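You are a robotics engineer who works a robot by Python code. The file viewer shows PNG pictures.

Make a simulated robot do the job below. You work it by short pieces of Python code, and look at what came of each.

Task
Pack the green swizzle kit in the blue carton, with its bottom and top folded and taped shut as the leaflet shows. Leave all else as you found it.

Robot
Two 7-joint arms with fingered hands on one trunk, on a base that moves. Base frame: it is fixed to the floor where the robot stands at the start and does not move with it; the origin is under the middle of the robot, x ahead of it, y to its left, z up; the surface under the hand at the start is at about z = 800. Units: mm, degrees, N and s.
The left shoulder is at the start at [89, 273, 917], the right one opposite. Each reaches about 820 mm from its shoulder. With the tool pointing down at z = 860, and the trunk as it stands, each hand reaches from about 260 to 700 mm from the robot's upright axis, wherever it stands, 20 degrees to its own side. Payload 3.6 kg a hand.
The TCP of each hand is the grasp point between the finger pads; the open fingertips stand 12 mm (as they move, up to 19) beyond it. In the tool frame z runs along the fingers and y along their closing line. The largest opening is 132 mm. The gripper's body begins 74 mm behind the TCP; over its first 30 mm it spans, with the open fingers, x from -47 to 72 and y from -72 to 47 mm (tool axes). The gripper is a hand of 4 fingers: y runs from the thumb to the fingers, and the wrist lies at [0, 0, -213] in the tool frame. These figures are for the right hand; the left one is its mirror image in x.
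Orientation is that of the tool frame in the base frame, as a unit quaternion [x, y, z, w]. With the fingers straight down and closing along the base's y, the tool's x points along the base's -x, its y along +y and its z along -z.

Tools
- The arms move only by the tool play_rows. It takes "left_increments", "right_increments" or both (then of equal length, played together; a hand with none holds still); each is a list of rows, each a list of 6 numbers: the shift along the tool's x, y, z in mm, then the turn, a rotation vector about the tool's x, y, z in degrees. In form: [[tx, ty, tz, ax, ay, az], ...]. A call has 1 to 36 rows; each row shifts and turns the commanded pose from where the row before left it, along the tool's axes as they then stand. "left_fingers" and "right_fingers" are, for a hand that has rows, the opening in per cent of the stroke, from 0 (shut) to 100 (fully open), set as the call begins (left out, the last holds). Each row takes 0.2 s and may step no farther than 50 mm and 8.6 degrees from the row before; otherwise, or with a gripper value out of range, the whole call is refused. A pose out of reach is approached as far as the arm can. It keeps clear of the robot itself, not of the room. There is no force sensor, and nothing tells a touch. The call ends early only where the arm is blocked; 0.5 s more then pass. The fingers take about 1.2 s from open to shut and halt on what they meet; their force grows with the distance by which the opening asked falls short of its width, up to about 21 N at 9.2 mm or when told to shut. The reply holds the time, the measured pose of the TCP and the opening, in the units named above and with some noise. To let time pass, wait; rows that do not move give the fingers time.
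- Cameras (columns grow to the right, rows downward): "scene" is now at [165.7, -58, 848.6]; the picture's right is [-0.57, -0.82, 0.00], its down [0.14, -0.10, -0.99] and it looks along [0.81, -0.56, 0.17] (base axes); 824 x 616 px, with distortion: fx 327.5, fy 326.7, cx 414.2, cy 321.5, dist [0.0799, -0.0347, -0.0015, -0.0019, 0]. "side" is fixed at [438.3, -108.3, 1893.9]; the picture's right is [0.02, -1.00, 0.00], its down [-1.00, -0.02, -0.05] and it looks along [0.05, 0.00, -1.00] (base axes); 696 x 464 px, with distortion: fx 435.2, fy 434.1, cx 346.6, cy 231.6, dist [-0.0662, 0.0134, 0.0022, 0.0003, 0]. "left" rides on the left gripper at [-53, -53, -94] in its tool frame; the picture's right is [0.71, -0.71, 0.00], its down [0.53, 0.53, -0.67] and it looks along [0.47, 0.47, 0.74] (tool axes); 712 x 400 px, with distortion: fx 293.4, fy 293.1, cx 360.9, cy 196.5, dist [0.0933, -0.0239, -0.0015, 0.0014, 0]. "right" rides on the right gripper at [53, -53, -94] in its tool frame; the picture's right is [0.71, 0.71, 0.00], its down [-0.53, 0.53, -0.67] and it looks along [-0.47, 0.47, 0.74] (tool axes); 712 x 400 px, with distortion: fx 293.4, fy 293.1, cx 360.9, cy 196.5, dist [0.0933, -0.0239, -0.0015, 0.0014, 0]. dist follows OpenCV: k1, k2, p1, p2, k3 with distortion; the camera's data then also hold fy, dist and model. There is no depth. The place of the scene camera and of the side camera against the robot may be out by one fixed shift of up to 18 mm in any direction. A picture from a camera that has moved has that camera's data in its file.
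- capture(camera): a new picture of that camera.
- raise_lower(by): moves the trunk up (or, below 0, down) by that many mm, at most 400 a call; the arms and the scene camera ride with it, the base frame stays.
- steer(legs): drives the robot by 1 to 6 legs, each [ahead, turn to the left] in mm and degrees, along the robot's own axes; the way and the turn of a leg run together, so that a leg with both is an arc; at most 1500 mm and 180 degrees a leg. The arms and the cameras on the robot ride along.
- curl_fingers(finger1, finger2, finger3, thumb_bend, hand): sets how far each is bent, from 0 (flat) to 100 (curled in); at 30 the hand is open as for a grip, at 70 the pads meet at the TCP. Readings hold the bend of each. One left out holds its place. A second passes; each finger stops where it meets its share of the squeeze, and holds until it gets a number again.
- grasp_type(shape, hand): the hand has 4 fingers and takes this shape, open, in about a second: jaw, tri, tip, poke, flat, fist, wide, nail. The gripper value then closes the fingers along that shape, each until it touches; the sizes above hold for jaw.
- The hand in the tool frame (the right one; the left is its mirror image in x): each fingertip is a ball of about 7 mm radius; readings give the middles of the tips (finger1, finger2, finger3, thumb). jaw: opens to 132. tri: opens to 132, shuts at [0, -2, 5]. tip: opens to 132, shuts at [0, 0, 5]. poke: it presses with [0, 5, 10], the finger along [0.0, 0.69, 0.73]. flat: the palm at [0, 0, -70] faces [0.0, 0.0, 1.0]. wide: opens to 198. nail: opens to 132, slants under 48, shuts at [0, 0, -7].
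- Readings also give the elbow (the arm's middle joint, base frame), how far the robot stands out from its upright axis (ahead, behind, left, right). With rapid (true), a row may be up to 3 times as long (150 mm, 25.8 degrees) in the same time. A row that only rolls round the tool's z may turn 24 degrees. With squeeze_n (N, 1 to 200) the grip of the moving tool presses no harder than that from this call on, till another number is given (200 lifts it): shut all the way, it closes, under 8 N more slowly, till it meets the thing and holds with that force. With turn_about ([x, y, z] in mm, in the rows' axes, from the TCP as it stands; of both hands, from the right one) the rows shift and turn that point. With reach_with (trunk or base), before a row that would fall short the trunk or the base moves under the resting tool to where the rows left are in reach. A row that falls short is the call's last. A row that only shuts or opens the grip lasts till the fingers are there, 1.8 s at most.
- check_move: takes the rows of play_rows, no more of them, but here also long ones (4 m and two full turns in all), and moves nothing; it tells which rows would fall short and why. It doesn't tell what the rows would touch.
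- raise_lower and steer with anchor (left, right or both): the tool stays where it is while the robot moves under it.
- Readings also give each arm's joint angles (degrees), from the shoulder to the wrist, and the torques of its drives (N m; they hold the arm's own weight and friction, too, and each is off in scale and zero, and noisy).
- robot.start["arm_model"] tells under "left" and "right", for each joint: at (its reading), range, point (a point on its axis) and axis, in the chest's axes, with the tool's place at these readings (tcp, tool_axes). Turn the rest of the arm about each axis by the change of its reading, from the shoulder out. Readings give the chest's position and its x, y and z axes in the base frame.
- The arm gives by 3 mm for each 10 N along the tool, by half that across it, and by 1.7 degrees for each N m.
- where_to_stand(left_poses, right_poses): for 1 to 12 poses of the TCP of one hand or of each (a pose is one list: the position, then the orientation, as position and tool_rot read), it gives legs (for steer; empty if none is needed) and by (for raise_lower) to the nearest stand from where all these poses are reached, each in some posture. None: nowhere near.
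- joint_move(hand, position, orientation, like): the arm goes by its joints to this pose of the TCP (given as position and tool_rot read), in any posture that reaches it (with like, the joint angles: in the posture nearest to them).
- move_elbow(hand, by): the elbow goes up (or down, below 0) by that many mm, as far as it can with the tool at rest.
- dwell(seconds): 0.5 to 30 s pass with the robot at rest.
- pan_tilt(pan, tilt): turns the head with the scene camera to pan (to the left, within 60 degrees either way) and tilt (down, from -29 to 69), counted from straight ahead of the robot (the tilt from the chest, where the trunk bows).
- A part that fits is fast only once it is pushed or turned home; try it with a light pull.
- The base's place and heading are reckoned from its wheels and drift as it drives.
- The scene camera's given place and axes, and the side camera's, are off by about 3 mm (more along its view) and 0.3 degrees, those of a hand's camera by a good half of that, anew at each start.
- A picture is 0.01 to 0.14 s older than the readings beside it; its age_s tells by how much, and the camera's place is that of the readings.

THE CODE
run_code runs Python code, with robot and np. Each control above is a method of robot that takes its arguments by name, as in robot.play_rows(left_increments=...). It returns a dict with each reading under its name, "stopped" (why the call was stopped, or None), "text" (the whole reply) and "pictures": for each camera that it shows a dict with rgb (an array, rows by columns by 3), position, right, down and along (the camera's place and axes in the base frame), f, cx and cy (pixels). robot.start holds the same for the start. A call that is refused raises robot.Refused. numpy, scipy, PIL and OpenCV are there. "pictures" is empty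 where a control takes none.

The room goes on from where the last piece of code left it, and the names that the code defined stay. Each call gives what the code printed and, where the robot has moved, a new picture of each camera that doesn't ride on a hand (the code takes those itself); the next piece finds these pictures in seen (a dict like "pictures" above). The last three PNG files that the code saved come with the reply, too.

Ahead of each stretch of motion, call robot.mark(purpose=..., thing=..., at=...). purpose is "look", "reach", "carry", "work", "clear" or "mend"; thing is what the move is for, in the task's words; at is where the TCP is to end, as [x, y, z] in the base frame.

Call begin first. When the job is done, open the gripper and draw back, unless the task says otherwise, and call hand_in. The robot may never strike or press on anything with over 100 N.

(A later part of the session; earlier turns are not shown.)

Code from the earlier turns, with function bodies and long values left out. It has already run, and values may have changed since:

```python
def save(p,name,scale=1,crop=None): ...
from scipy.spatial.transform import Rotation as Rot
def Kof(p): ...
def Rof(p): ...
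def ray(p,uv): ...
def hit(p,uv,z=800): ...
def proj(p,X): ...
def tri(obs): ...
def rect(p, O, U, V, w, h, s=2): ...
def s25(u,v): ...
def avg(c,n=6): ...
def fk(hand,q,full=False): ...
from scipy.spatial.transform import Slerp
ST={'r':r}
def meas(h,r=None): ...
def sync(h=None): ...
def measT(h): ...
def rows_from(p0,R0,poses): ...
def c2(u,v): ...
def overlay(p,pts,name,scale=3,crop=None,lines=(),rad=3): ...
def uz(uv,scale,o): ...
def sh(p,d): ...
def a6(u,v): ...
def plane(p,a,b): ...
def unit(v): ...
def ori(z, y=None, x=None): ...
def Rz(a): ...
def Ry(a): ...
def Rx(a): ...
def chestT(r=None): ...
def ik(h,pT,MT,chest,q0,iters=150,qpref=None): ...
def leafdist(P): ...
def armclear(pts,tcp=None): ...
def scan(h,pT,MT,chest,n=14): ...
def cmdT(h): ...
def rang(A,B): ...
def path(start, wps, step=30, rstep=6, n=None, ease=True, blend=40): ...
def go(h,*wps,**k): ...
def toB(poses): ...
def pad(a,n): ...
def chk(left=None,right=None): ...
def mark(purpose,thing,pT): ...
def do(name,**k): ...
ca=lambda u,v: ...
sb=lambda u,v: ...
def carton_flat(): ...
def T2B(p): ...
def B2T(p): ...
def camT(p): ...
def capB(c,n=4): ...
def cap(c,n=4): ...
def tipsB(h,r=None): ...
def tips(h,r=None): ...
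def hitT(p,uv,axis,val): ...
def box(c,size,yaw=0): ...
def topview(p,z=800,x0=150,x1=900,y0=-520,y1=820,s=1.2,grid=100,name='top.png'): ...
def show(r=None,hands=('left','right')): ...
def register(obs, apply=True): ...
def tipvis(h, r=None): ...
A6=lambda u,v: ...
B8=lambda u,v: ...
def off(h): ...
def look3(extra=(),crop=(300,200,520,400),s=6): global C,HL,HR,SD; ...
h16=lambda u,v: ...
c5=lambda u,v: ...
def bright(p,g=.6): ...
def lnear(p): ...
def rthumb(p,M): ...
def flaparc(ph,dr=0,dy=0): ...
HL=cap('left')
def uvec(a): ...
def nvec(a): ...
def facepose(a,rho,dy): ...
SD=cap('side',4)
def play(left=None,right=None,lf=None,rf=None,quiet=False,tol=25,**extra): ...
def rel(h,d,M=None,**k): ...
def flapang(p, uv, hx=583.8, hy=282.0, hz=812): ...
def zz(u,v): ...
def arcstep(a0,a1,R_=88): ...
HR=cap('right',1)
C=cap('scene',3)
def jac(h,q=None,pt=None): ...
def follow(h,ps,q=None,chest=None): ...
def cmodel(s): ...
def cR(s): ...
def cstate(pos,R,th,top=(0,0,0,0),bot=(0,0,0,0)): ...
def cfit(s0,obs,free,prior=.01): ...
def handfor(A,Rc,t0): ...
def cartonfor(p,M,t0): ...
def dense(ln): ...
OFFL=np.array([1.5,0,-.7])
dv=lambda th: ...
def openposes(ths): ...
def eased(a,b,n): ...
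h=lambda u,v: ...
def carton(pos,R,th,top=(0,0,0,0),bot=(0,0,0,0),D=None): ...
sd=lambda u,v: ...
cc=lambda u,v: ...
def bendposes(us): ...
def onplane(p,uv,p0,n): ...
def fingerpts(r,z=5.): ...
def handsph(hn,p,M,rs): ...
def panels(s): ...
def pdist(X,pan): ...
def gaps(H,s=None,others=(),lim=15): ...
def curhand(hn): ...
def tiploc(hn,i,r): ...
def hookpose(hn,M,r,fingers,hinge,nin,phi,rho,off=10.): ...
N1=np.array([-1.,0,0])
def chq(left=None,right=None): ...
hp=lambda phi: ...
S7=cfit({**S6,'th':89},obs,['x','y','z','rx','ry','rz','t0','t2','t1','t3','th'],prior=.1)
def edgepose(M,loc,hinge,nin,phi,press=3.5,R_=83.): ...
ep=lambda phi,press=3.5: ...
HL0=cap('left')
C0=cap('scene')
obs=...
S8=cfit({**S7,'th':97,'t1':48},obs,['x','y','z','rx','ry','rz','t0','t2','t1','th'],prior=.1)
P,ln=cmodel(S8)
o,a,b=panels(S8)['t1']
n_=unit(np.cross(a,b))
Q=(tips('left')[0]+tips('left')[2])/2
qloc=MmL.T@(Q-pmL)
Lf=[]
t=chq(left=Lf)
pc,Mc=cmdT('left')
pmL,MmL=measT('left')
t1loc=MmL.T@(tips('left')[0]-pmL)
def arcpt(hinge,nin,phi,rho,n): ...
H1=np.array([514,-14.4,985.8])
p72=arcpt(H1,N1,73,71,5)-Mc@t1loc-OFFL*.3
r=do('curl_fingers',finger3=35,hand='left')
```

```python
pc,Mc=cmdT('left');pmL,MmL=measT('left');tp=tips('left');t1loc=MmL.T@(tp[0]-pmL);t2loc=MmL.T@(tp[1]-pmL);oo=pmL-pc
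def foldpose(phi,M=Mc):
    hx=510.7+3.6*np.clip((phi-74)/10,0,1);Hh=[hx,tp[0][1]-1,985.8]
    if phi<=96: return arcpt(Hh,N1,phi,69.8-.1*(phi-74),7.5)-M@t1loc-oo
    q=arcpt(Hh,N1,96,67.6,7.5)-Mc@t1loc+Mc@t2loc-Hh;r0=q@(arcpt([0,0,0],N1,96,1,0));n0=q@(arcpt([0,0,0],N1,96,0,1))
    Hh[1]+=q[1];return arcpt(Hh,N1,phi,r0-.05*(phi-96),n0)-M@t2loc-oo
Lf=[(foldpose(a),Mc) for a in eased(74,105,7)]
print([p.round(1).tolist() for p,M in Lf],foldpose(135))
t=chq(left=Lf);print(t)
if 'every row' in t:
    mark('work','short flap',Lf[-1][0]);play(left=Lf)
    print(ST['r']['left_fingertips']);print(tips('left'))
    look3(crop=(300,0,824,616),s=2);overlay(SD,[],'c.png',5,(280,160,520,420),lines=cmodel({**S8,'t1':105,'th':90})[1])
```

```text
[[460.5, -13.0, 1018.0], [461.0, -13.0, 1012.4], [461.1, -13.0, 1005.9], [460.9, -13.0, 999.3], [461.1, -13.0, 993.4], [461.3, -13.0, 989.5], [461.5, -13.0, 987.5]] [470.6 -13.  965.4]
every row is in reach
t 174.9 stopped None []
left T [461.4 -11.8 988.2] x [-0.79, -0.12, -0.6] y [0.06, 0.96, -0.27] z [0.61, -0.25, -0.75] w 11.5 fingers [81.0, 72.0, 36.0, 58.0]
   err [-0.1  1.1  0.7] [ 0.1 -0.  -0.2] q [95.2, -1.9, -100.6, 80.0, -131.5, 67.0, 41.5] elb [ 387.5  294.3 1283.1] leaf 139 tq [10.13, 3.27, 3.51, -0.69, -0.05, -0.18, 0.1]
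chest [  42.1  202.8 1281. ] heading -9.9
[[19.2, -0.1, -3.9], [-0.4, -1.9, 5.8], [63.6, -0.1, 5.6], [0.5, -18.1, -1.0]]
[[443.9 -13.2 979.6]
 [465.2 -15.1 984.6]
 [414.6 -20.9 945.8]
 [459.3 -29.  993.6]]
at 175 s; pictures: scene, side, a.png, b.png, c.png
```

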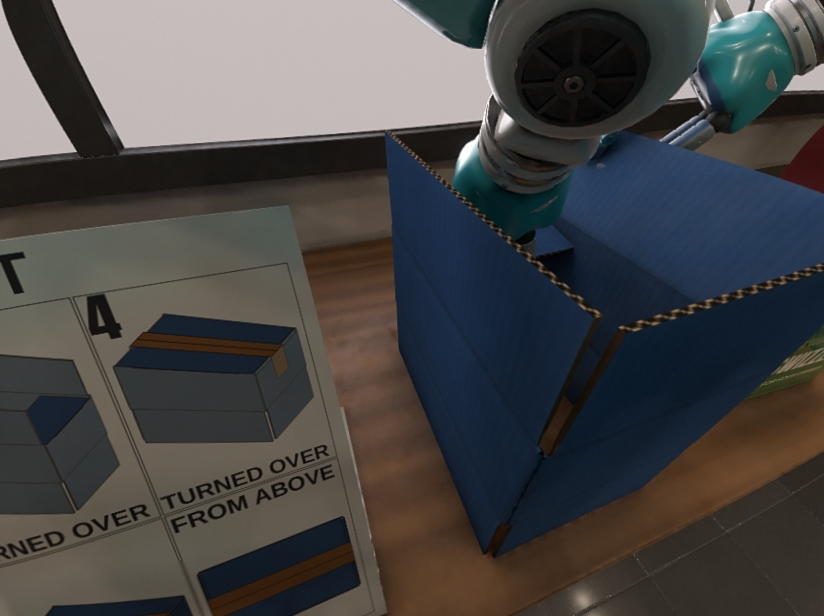

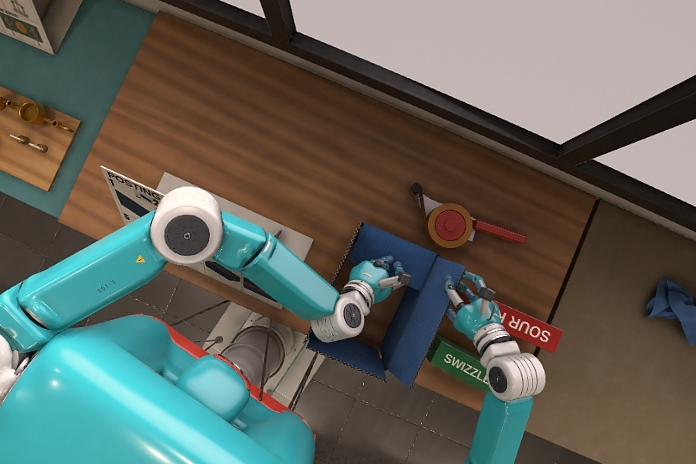

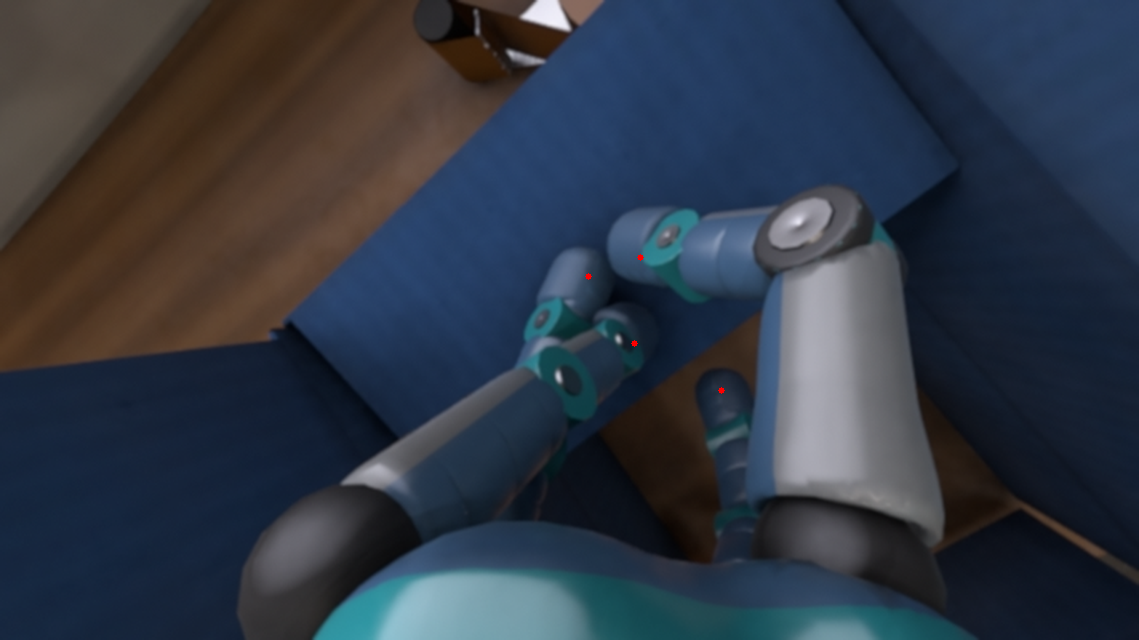

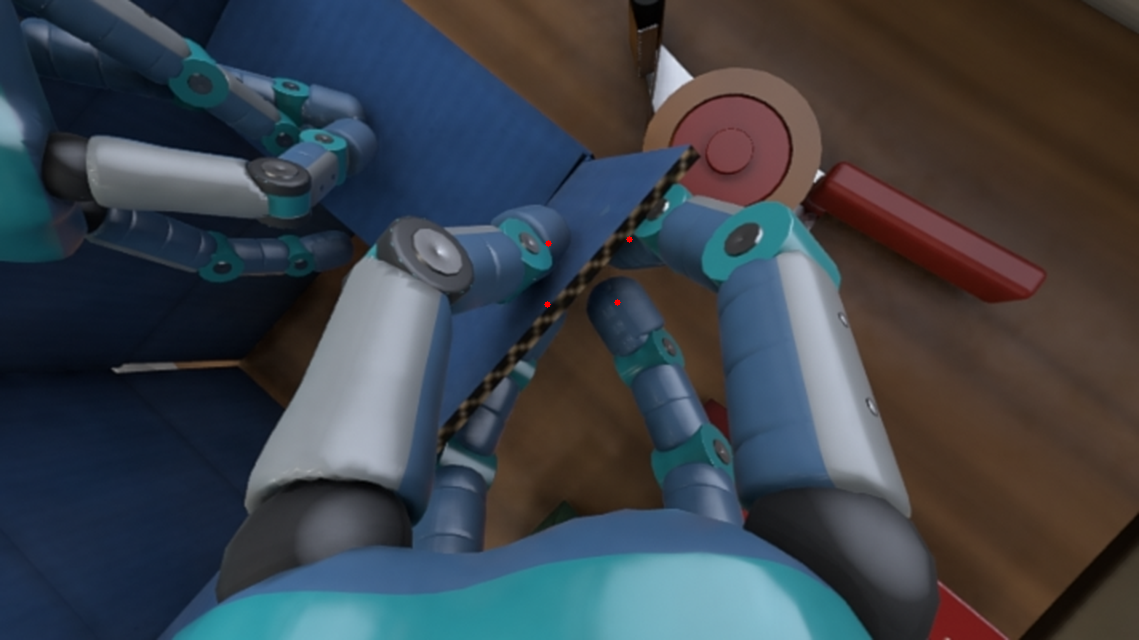

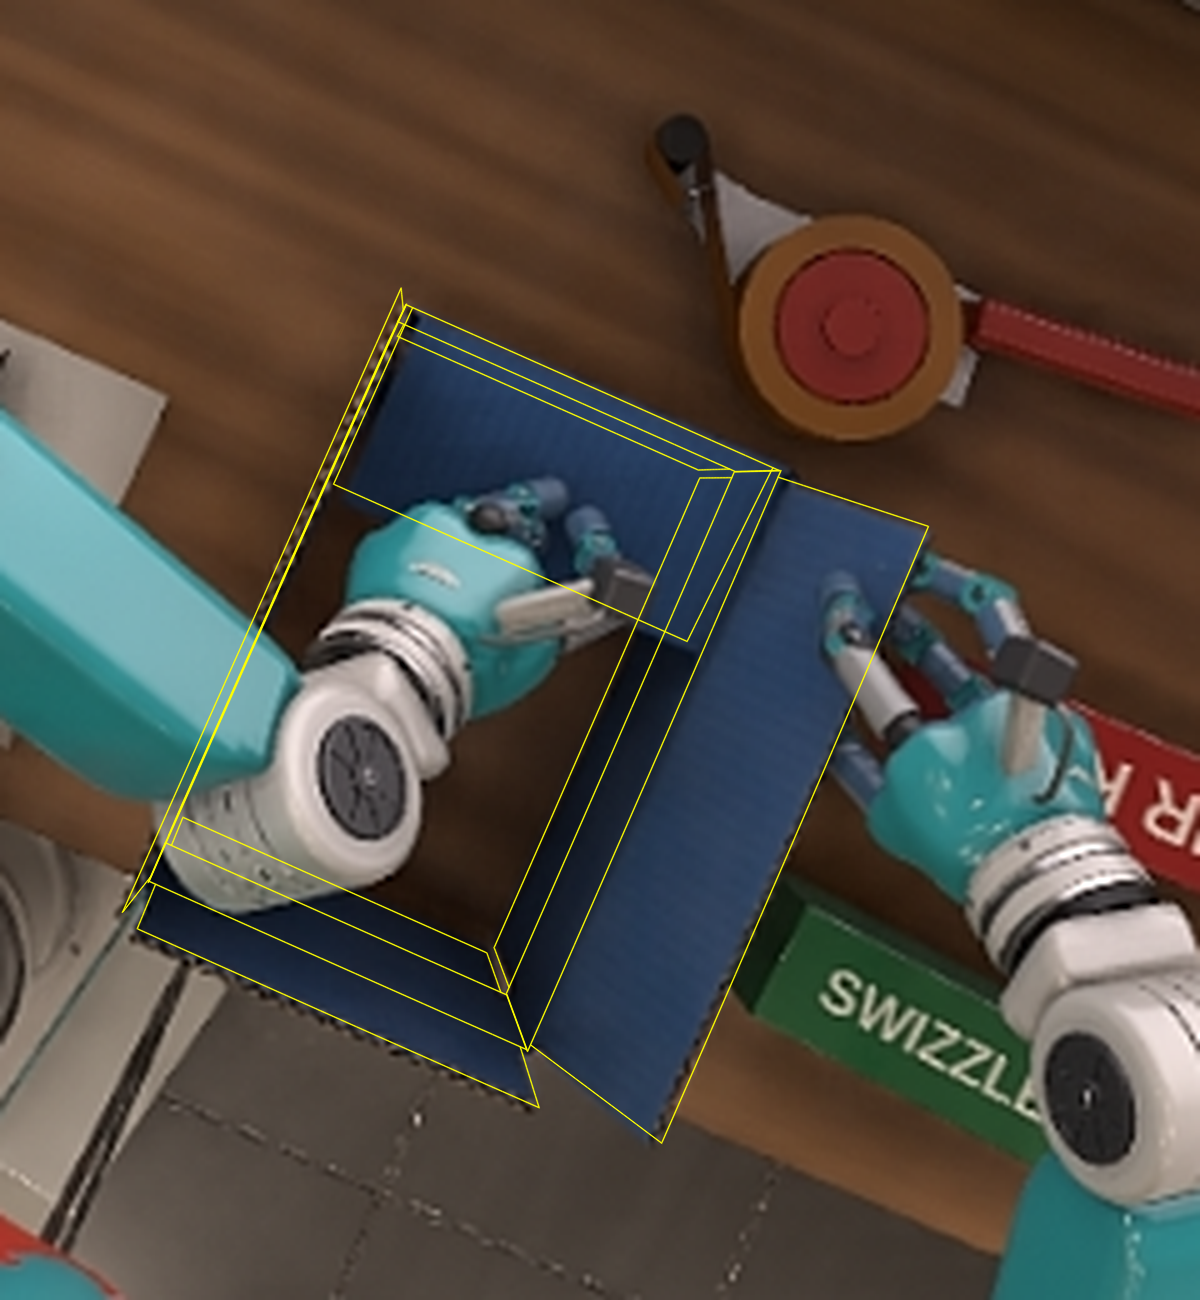

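```python
Lf=[]
for u in eased(0,1,7):
    a=105+(139-105)*u;Lf.append((foldpose(a,Ry(10*u)@Mc),Ry(10*u)@Mc))
for (p,M),a in zip(Lf,eased(105,139,7)): print(p,gaps(handsph('left',p+oo,M,[7,7,63,18]),{**S8,'t1':a,'th':90},[curhand('right')]))
t=chq(left=Lf);print(t)
if 'every row' in t:
    mark('work','short flap',Lf[-1][0]);play(left=Lf,tol=8)
    print(ST['r']['left_fingertips']);print(tips('left'))
    look3(crop=(300,0,824,616),s=2);overlay(HR,[],'b.png',1.6,lines=cmodel({**S8,'t1':135,'th':90})[1])
```

```text
[461.9 -13.  985.3] {'t1': (-1.4, 'f2.0')}
[463.  -13.  981.4] {'t1': (-1.4, 'f2.0')}
[464.7 -13.  976.8] {'t1': (-1.4, 'f2.0')}
[466.9 -13.  972.5] {'t1': (-1.4, 'f2.0')}
[469.5 -13.  968.4] {'t1': (-1.4, 'f2.0')}
[472.1 -13.  965.2] {'t1': (-2.0, 'f1.0')}
[473.5 -13.  963.6] {'W1': (13.9, 'f1.2'), 't1': (-2.5, 'f1.0')}
every row is in reach
t 176.8 stopped None []
left T [472.1 -12.9 964.5] x [-0.88, -0.12, -0.45] y [0.01, 0.96, -0.28] z [0.47, -0.25, -0.85] w 11.8 fingers [81.0, 72.0, 36.0, 58.0]
   err [-1.5  0.   0.9] [-0.2  0.1 -0.1] q [91.0, -0.6, -98.2, 73.3, -123.1, 59.6, 31.4] elb [ 390.9  304.7 1265.1] leaf 122 tq [12.26, 3.49, 3.58, -1.38, -0.13, -0.11, 0.02]
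chest [  42.   202.8 1280.9] heading -9.9
[[19.2, -0.1, -3.9], [-0.2, -3.5, 6.0], [63.6, -0.1, 5.6], [0.5, -18.1, -1.0]]
[[453.3 -14.4 959.1]
 [475.  -17.8 960.5]
 [418.5 -22.3 931. ]
 [470.9 -30.1 970.2]]
at 177 s; pictures: scene, side, a.png, c.png, b.png
```

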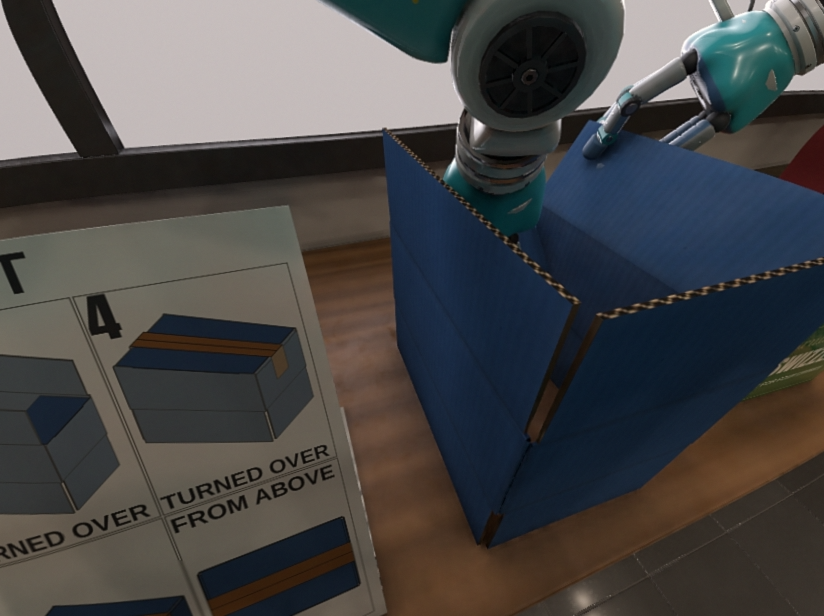

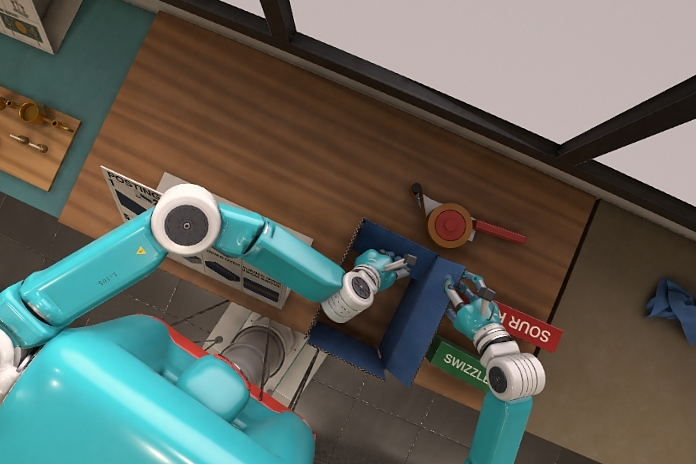

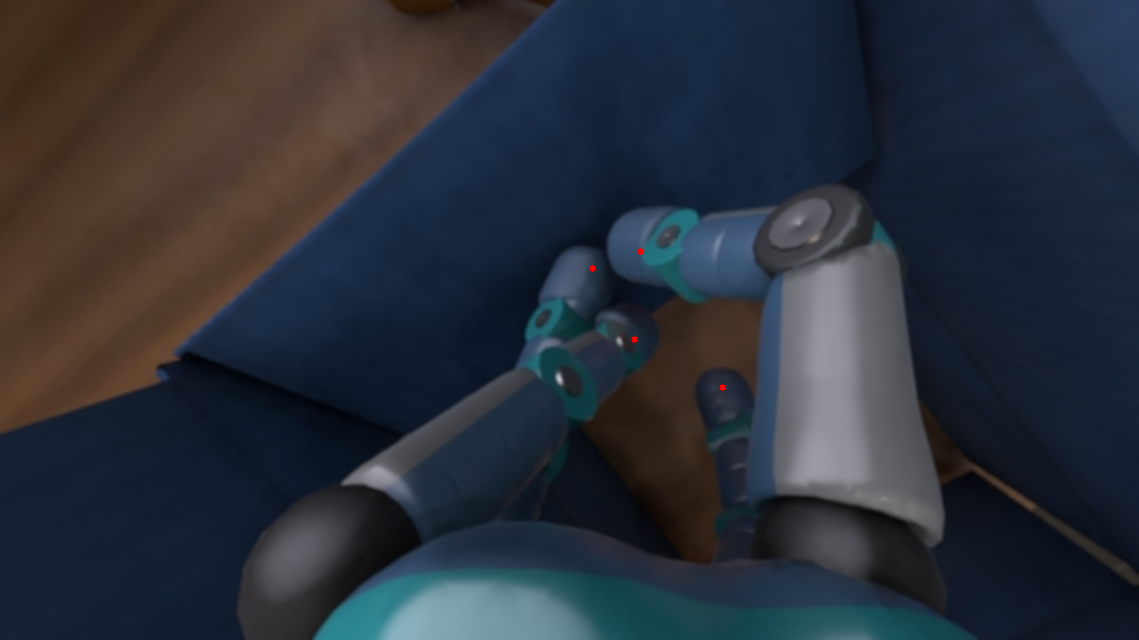

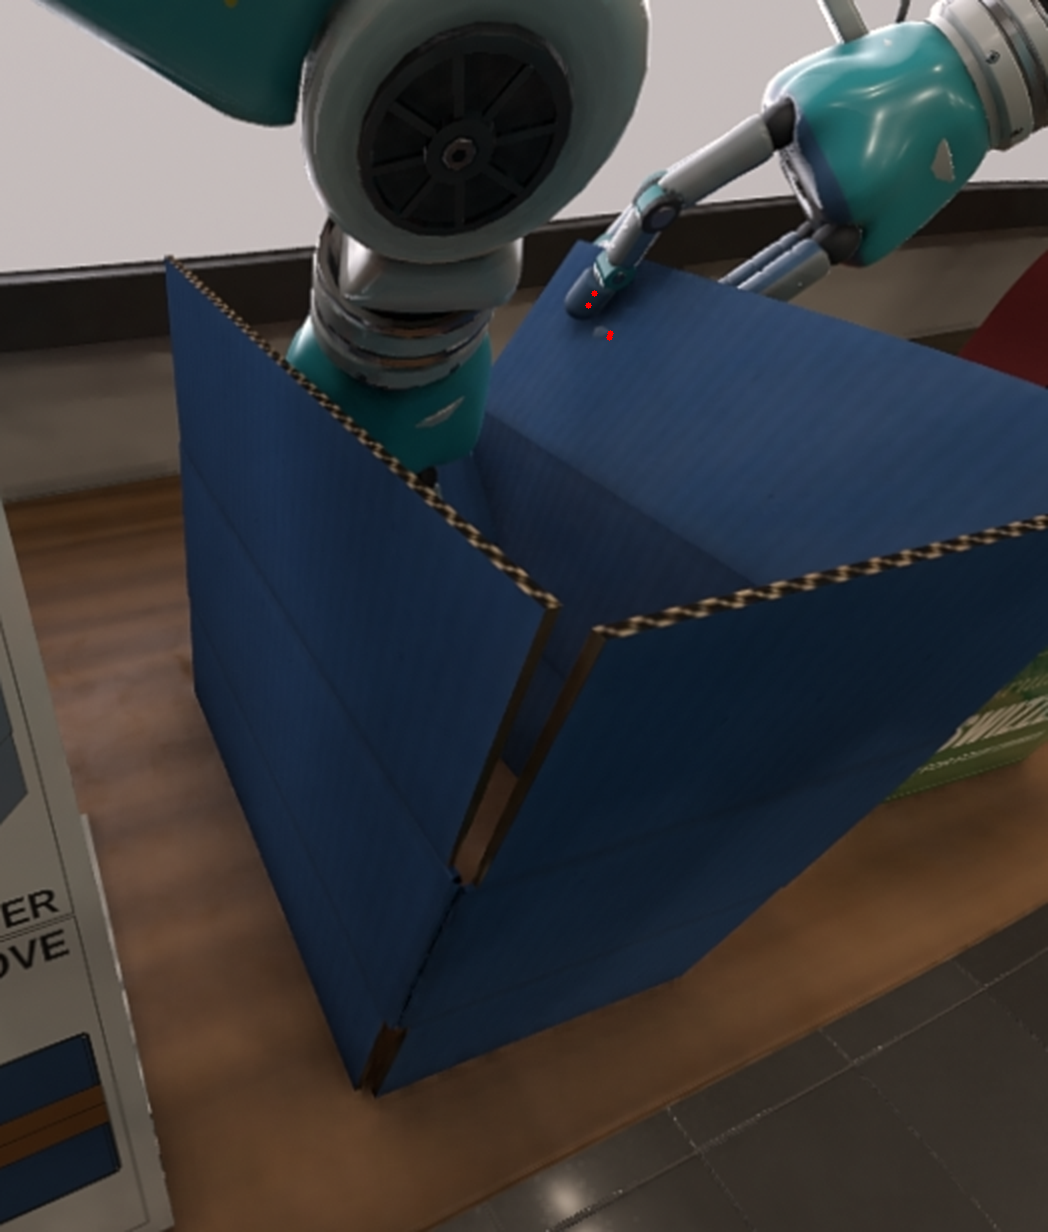

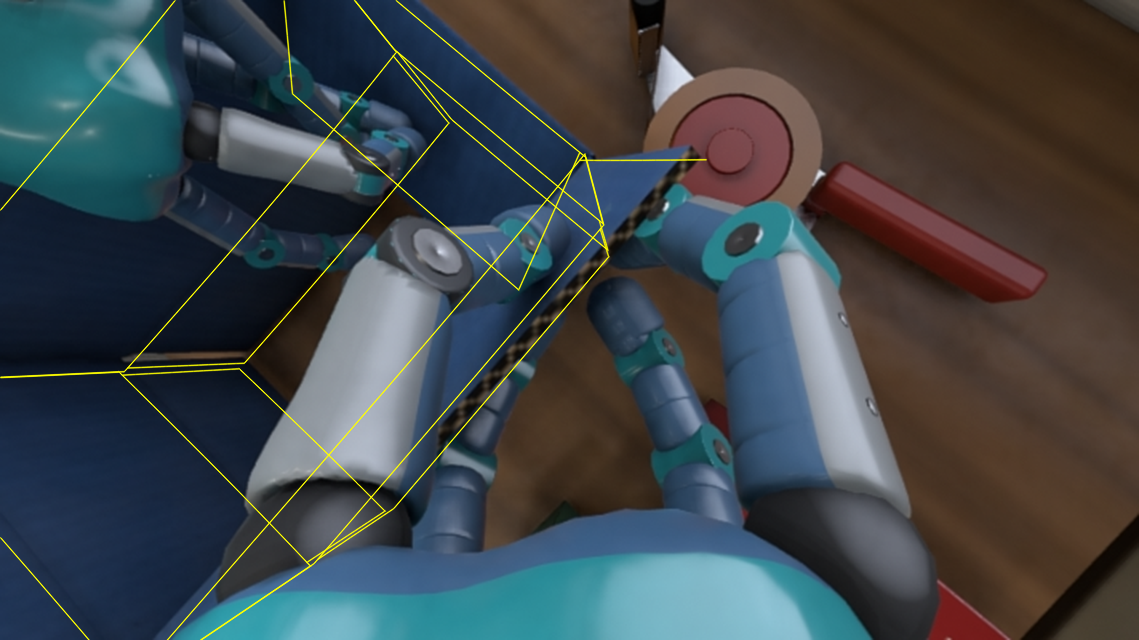

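```python
S9=cfit({**S8,'t1':135,'th':90},[(HL,'t1a',h(874,157)),(HL,'t1hb',h(181,355)),(HL,'Ct',h(160,372)),(HL,'b0a',h(970,470)),(HR,'Bt',h(592,157)),(HR,'Db',h(124,359)),(C,'Dt',cc(460,882)),(C,'b2b',cc(357,1087)),(C,'b3b',cc(683,975))],['x','y','rz','t1','th'],prior=.1)
pl,Ml=cmdT('left')
ME3=ori([-.40,-.25,-.88],x=[-1,0,0]);H3=np.array([255.5,-11,985.8]);N3=np.array([1.,0,0])
ep3=lambda phi,press=2:edgepose(ME3,[-26.5,0,-4.5],H3,N3,phi,press)-OFFL
La=go('left',([458,-12,990],Ml),([450,-10,1050],Ml),([380,-5,1125],Slerp([0,1],Rot.from_matrix([Ml,ME3]))(.4).as_matrix()),step=25,blend=15)
Lb=path(La[-1],[(ep3(0)+[5,0,35],ME3),(ep3(0)+[-3,0,8],ME3)],step=30,blend=10)
Lf=[(ep3(a,pr_),ME3) for a,pr_ in zip([2,7,14,22,30,38,46,54,61,66,68],[-1,1.5,2,2,2,2,2,2,2,2,2])]
print(ep3(0),len(La),len(Lb),chq(left=La+Lb+Lf))
mark('clear','short flap',La[-1][0]);play(left=La)
r=do('curl_fingers',finger1=69,finger2=69,finger3=69,thumb_bend=69,hand='left');print(r['left_fingertips'],r['left_bend'])
look3(crop=(300,0,824,616),s=2);overlay(SD,[],'a.png',5,(280,160,520,420),lines=cmodel({**S9,'t1':90})[1])
```

```text
{'x': 252.3, 'y': -91.8, 'rz': -2.0, 't1': 131.4, 'th': 90.3}
res [('t1a', [0.6, -4.2]), ('t1hb', [-0.3, 2.7]), ('Ct', [-1.2, -0.8]), ('b0a', [1.4, -1.0]), ('Bt', [-1.5, 1.7]), ('Db', [-0.9, 0.4]), ('Dt', [-0.0, -1.3]), ('b2b', [0.0, 4.7]), ('b3b', [-2.7, 1.4])]
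axes [[0.999, -0.036, -0.005], [0.036, 0.999, 0.006], [0.005, -0.006, 1.0]]
[ 227.9   -9.2 1073.7] 10 8 every row is in reach
t 179.1 stopped None []
left T [ 380.7   -3.4 1124.1] x [-0.99, -0.03, -0.13] y [0.01, 0.96, -0.27] z [0.13, -0.27, -0.95] w 11.7 fingers [81.0, 72.0, 35.0, 58.0]
   err [ 0.7  1.6 -0.9] [ 0.3 -0.  -0. ] q [101.2, 10.5, -76.6, 88.3, -93.7, 72.5, 20.2] elb [ 409.4  336.4 1347.7] leaf 195 tq [12.69, 5.16, 5.72, -0.69, -0.12, -0.02, 0.08]
chest [  42.3  202.6 1280.9] heading -9.9
[[7.5, -0.1, 0.9], [-0.1, 14.2, 9.8], [35.4, 0.4, 8.4], [0.6, -8.8, 5.6]] [76.0, 63.0, 51.0, 68.0]
at 180 s; pictures: scene, side, b.png, c.png, a.png
```

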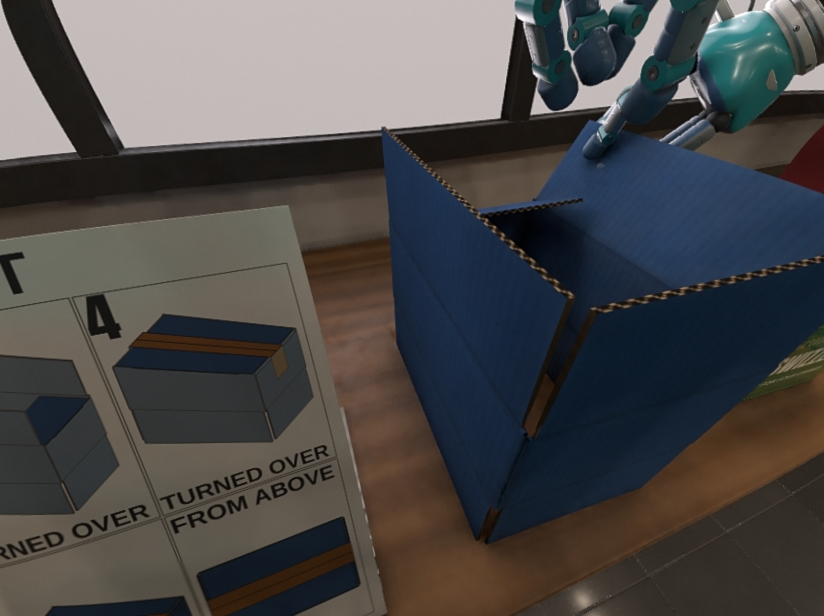

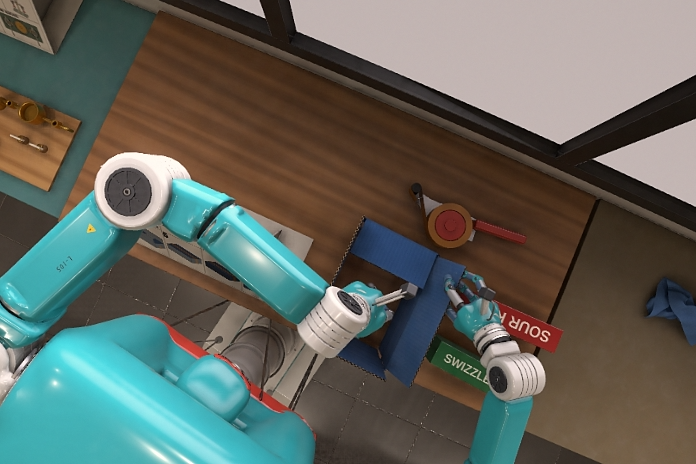

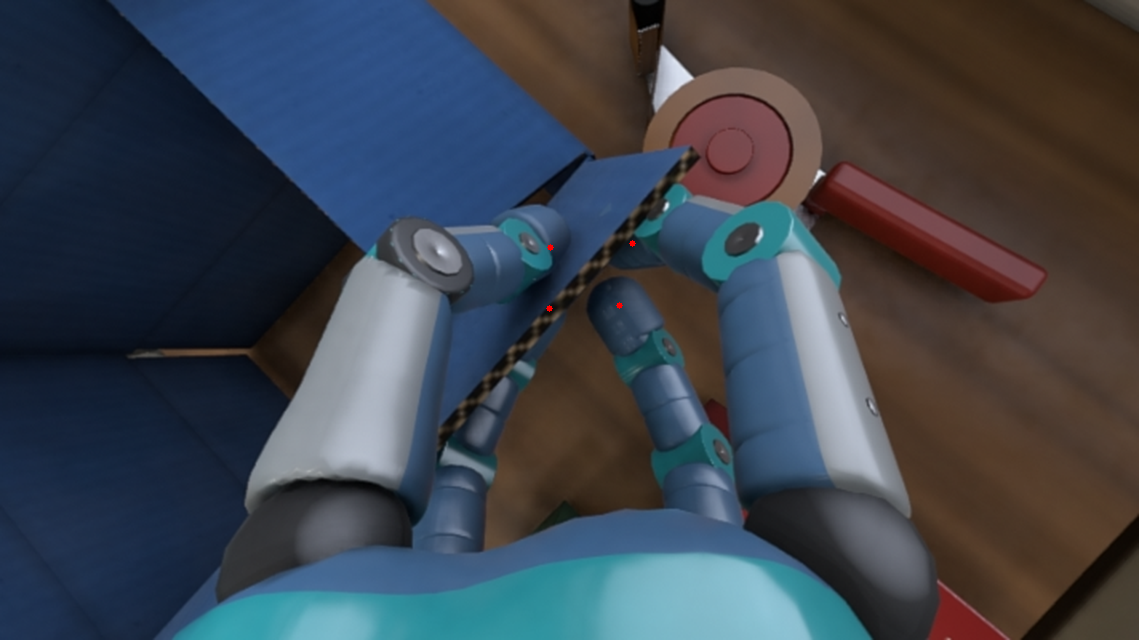

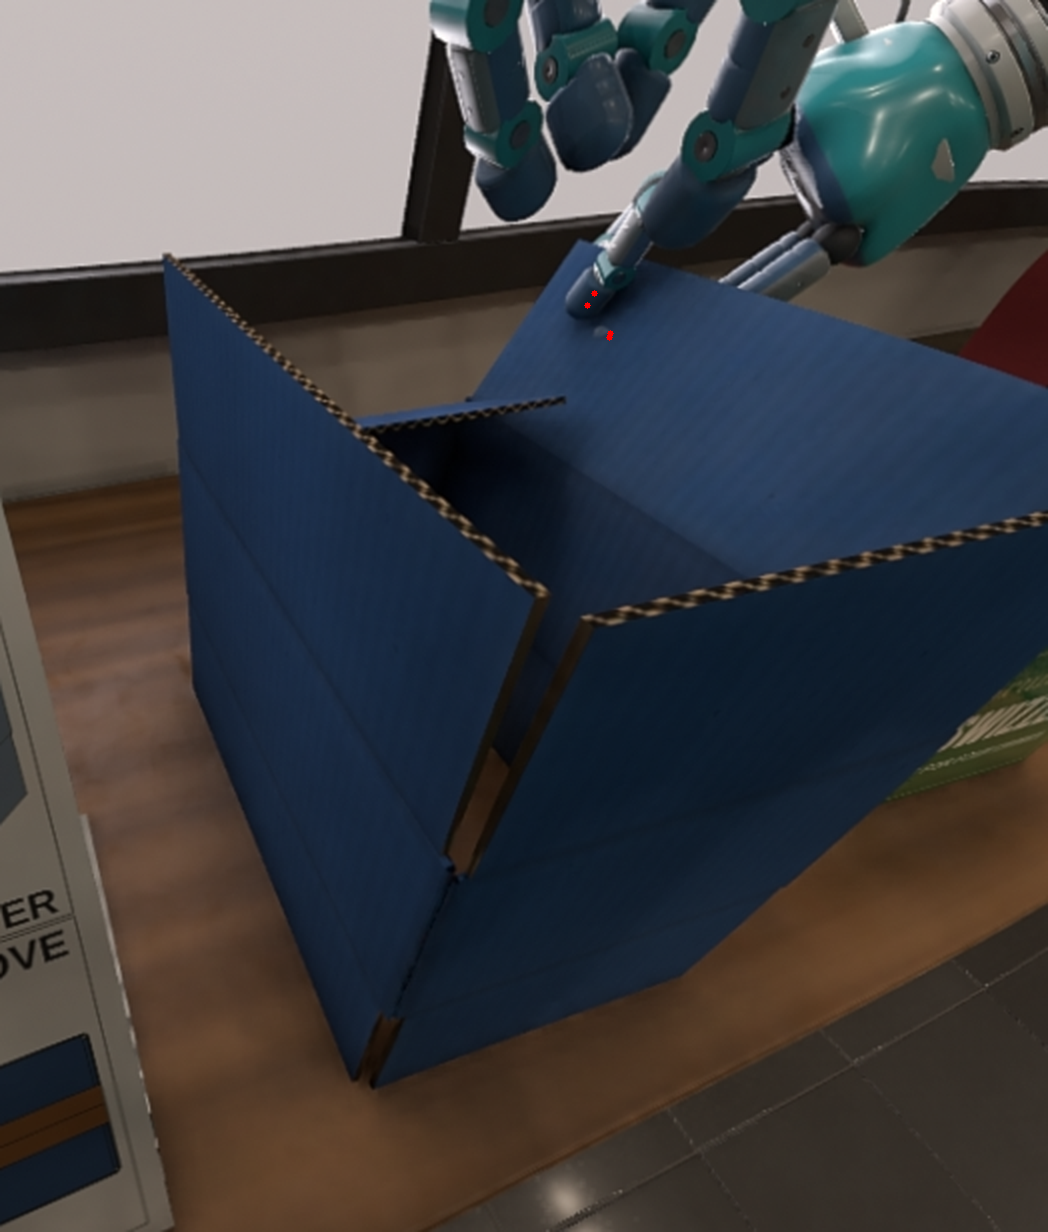

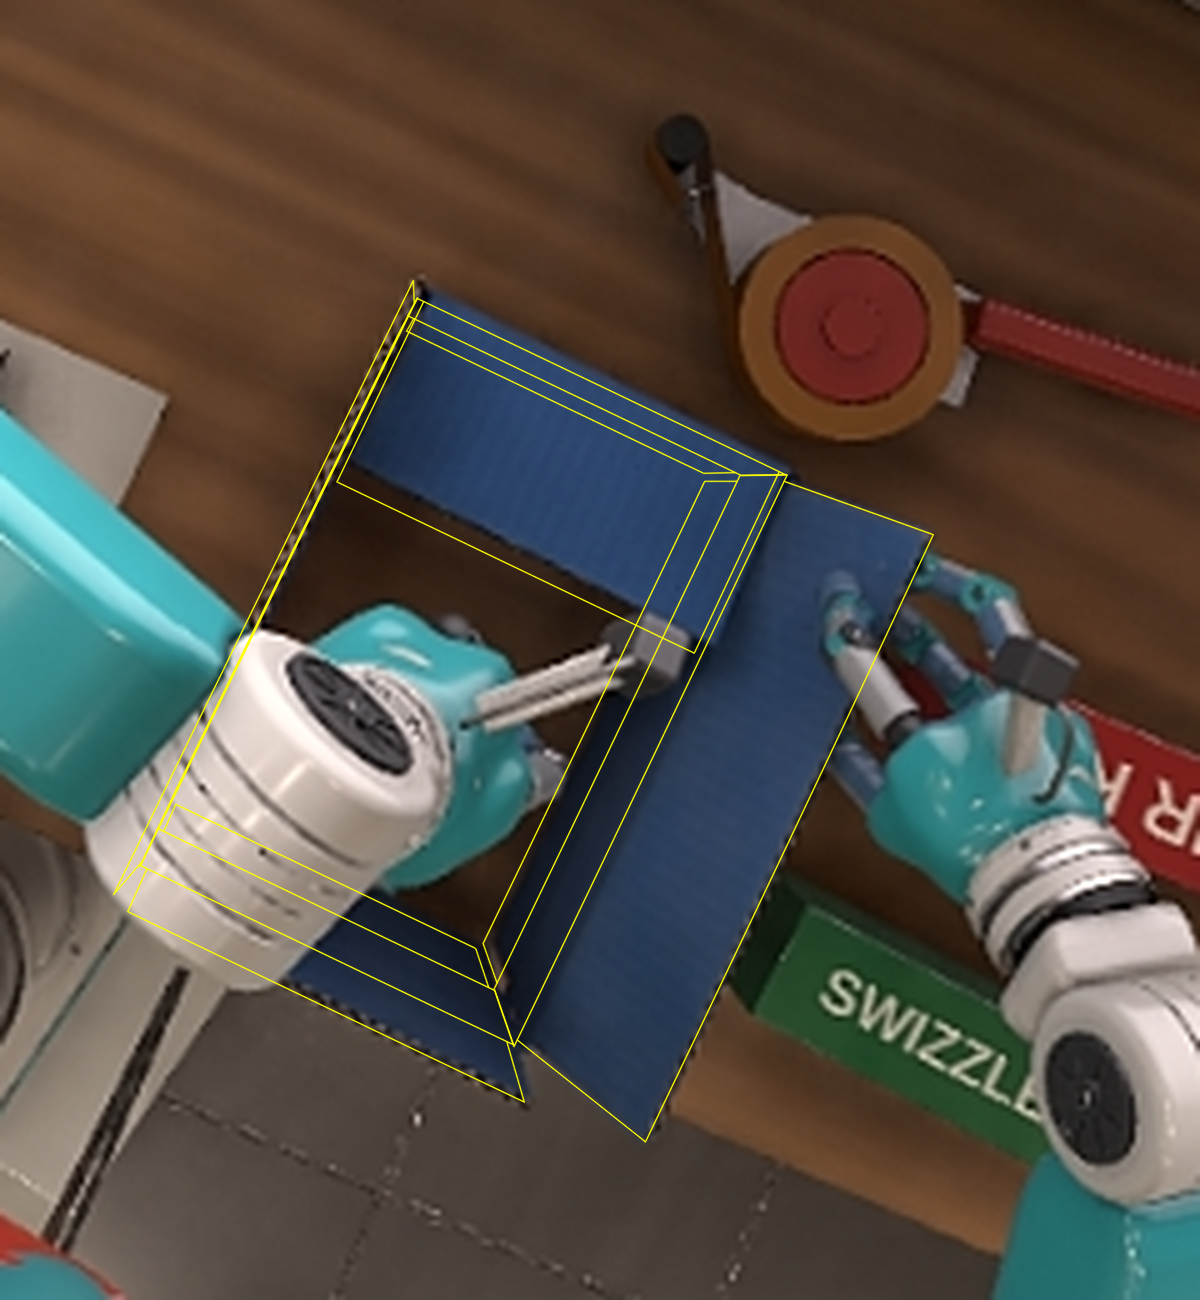

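```python
obs=[(C,'Dt',cc(447,866)),(C,'Db',cc(388,1017)),(C,'b2b',cc(356,1078)),(C,'b3a',cc(374,1085)),(C,'b2a',cc(194,688)),(C,'t2b',cc(546,596)),(C,'t3a',cc(587,621)),(C,'t2a',cc(167,257)),(C,'b3b',cc(682,975)),(C,'t1a',cc(565,400)),
(SD,'t1a',sd(719,651)),(SD,'t2a',sd(419,282)),(SD,'t0b',sd(931,533)),(SD,'t0a',sd(650,1136)),(SD,'t3b',sd(525,1103)),(HR,'b2b',h(251,348)),(HR,'Bt',h(592,157)),(HR,'Db',h(128,355))]
S10=cfit({**S9,'t1':67},obs,['x','y','z','rx','ry','rz','t0','t2','t1','t3','th'],prior=.1)
P,ln=cmodel(S10)
for k in ['At','Bt','Ct','Dt','t1a','t1b','t3a','t3b','t3ha','t3hb']: print(k,P[k])
H3=(P['t3ha']+P['t3hb'])/2;N3=unit(np.cross([0,0,1],P['t3hb']-P['t3ha']));print(H3,N3)
r3=17
def touchz(hn,p,M,rs,s,key):
    # height at which the hand just touches a panel
    pan=panels(s)[key]
    for dz in np.arange(25,-25,-.25):
        X,R,N=handsph(hn,p+[0,0,dz],M,rs);d=pdist(X,pan)+1.5-R
        if d.min()<.5: return dz,N[d.argmin()]
ep3=lambda phi,press=2:edgepose(ME3,[-36,0,-4.5],H3,N3,phi,press)-OFFL
for phi in (0,20,45,60,70,80,90): print(phi,ep3(phi),touchz('left',ep3(phi,0)+OFFL,ME3,r3,{**S10,'t3':phi},'t3'),gaps(handsph('left',ep3(phi,0)+OFFL,ME3,r3),{**S10,'t3':phi},[curhand('right')]))
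```

```text
{'x': 253.1, 'y': -93.8, 'z': 988.2, 'rx': 0.0, 'ry': -0.2, 'rz': 0.6, 't0': -32.8, 't2': -2.5, 't1': 66.7, 't3': -0.8, 'th': 88.6}
res [('Dt', [4.8, -0.7]), ('Db', [1.4, -0.2]), ('b2b', [-0.1, 2.6]), ('b3a', [-3.6, 0.2]), ('b2a', [1.0, -0.2]), ('t2b', [-0.4, -0.7]), ('t3a', [-0.6, 1.1]), ('t2a', [1.0, -1.3]), ('b3b', [-2.2, -0.2]), ('t1a', [0.6, 0.0]), ('t1a', [-1.5, -2.3]), ('t2a', [-0.2, -2.2]), ('t0b', [0.2, -0.5]), ('t0a', [-0.1, 0.8]), ('t3b', [0.9, -0.4]), ('b2b', [-0.9, 1.9]), ('Bt', [-1.4, 0.1]), ('Db', [2.2, 0.7])]
axes [[1.0, -0.026, -0.002], [0.026, 1.0, 0.006], [0.002, -0.006, 1.0]]
At [253.1 -93.8 988.2]
Bt [ 513.5 -100.7  987.7]
Ct [522.1  68.9 988.7]
Dt [261.7  75.8 989.2]
t1a [ 437.3  -94.  1017.8]
t1b [ 445.6   69.6 1018.8]
t3a [ 260.5   72.4 1069.5]
t3b [ 252.3  -91.2 1068.5]
t3ha [261.5  72.8 986.2]
t3hb [253.3 -90.8 985.2]
[257.4  -9.  985.7] [ 1.  -0.1  0. ]
0 [ 221.1   -6.2 1077.3] (np.float64(1.75), 'f1.2') {'t3': (-2.6, 'f1.2')}
20 [ 249.5   -7.6 1072.3] (np.float64(1.5), 'f1.2') {'t3': (-2.5, 'f1.2')}
45 [ 279.7   -9.1 1053. ] (np.float64(1.5), 'f1.2') {'t3': (-2.3, 'f1.2')}
60 [ 292.9   -9.8 1035.8] (np.float64(1.25), 'f1.2') {'t3': (-2.2, 'f1.2')}
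70 [ 299.   -10.1 1022.7] (np.float64(2.75), 'f1.0') {'t3': (-3.6, 'f1.0')}
80 [ 302.7  -10.3 1008.7] (np.float64(6.25), 'f1.0') {'t3': (-7.2, 'f1.0')}
90 [304.  -10.4 994.3] (np.float64(9.75), 'f1.0') {'t3': (-9.1, 'f2.0')}
at 180 s; pictures: none, as the robot has not moved
```

```python
Lb=go('left',(ep3(0)+[10,0,38],ME3),(ep3(0)+[-3,0,8],ME3),step=25,blend=10)
Lf=[(ep3(a,pr_),ME3) for a,pr_ in zip([2,7,14,22,30,38,46,54,61,66,68],[-1,1.5,2,2,2,2,2,2,2,2,2])]
t=chq(left=Lb+Lf);print(t)
if 'every row' in t:
    mark('reach','short flap',ep3(0));play(left=Lb,lf=15);ft=np.array(ST['r']['left_fingertips']);print(ft.tolist())
    if np.abs(np.linalg.norm(ft[:,:2],axis=1)-17).max()<3:
        mark('work','short flap',ep3(68));play(left=Lf,tol=12);print(tips('left'))
    look3(crop=(300,0,824,616),s=2);overlay(SD,[],'b.png',5,(280,160,520,420),lines=cmodel({**S10,'t3':68})[1])
```

```text
every row is in reach
t 182.6 stopped None []
left T [ 218.4   -7.2 1085.1] x [-0.92, 0.11, 0.38] y [-0.0, 0.96, -0.27] z [-0.4, -0.25, -0.88] w 19.3 jaw [64.0, 64.0, 64.0, 64.0]
   err [ 0.3 -1.1 -0.2] [ 0.  -0.1  0.2] q [89.6, 2.8, -72.0, 92.6, -79.3, 68.1, 20.0] elb [ 401.7  317.  1265.9] leaf 199 tq [10.99, 2.91, 5.78, -0.04, 0.14, -0.2, 0.0]
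chest [  41.   202.4 1272.5] heading -9.9
[[-16.0, 0.6, 4.8], [0.1, 17.2, 6.3], [17.1, -0.8, 5.0], [-0.1, -15.3, 5.0]]
t 185.2 stopped None []
left T [ 299.4   -8.2 1025.5] x [-0.92, 0.11, 0.39] y [-0.0, 0.96, -0.27] z [-0.4, -0.25, -0.88] w 19.3 jaw [63.0, 64.0, 64.0, 64.0]
   err [1.4 1.9 0.1] [-0.  -0.   0.1] q [83.0, 3.4, -75.0, 78.2, -78.4, 69.4, 1.9] elb [ 404.8  330.6 1233.6] leaf 154 tq [11.19, 2.37, 4.12, 0.18, 0.12, 0.05, 0.04]
chest [  41.1  202.6 1272.5] heading -9.9
[[ 314.   -11.9 1013.3]
 [ 296.7    6.8 1015.3]
 [ 281.7   -8.3 1027.9]
 [ 297.5  -24.1 1025.2]]
at 185 s; pictures: scene, side, a.png, c.png, b.png
```

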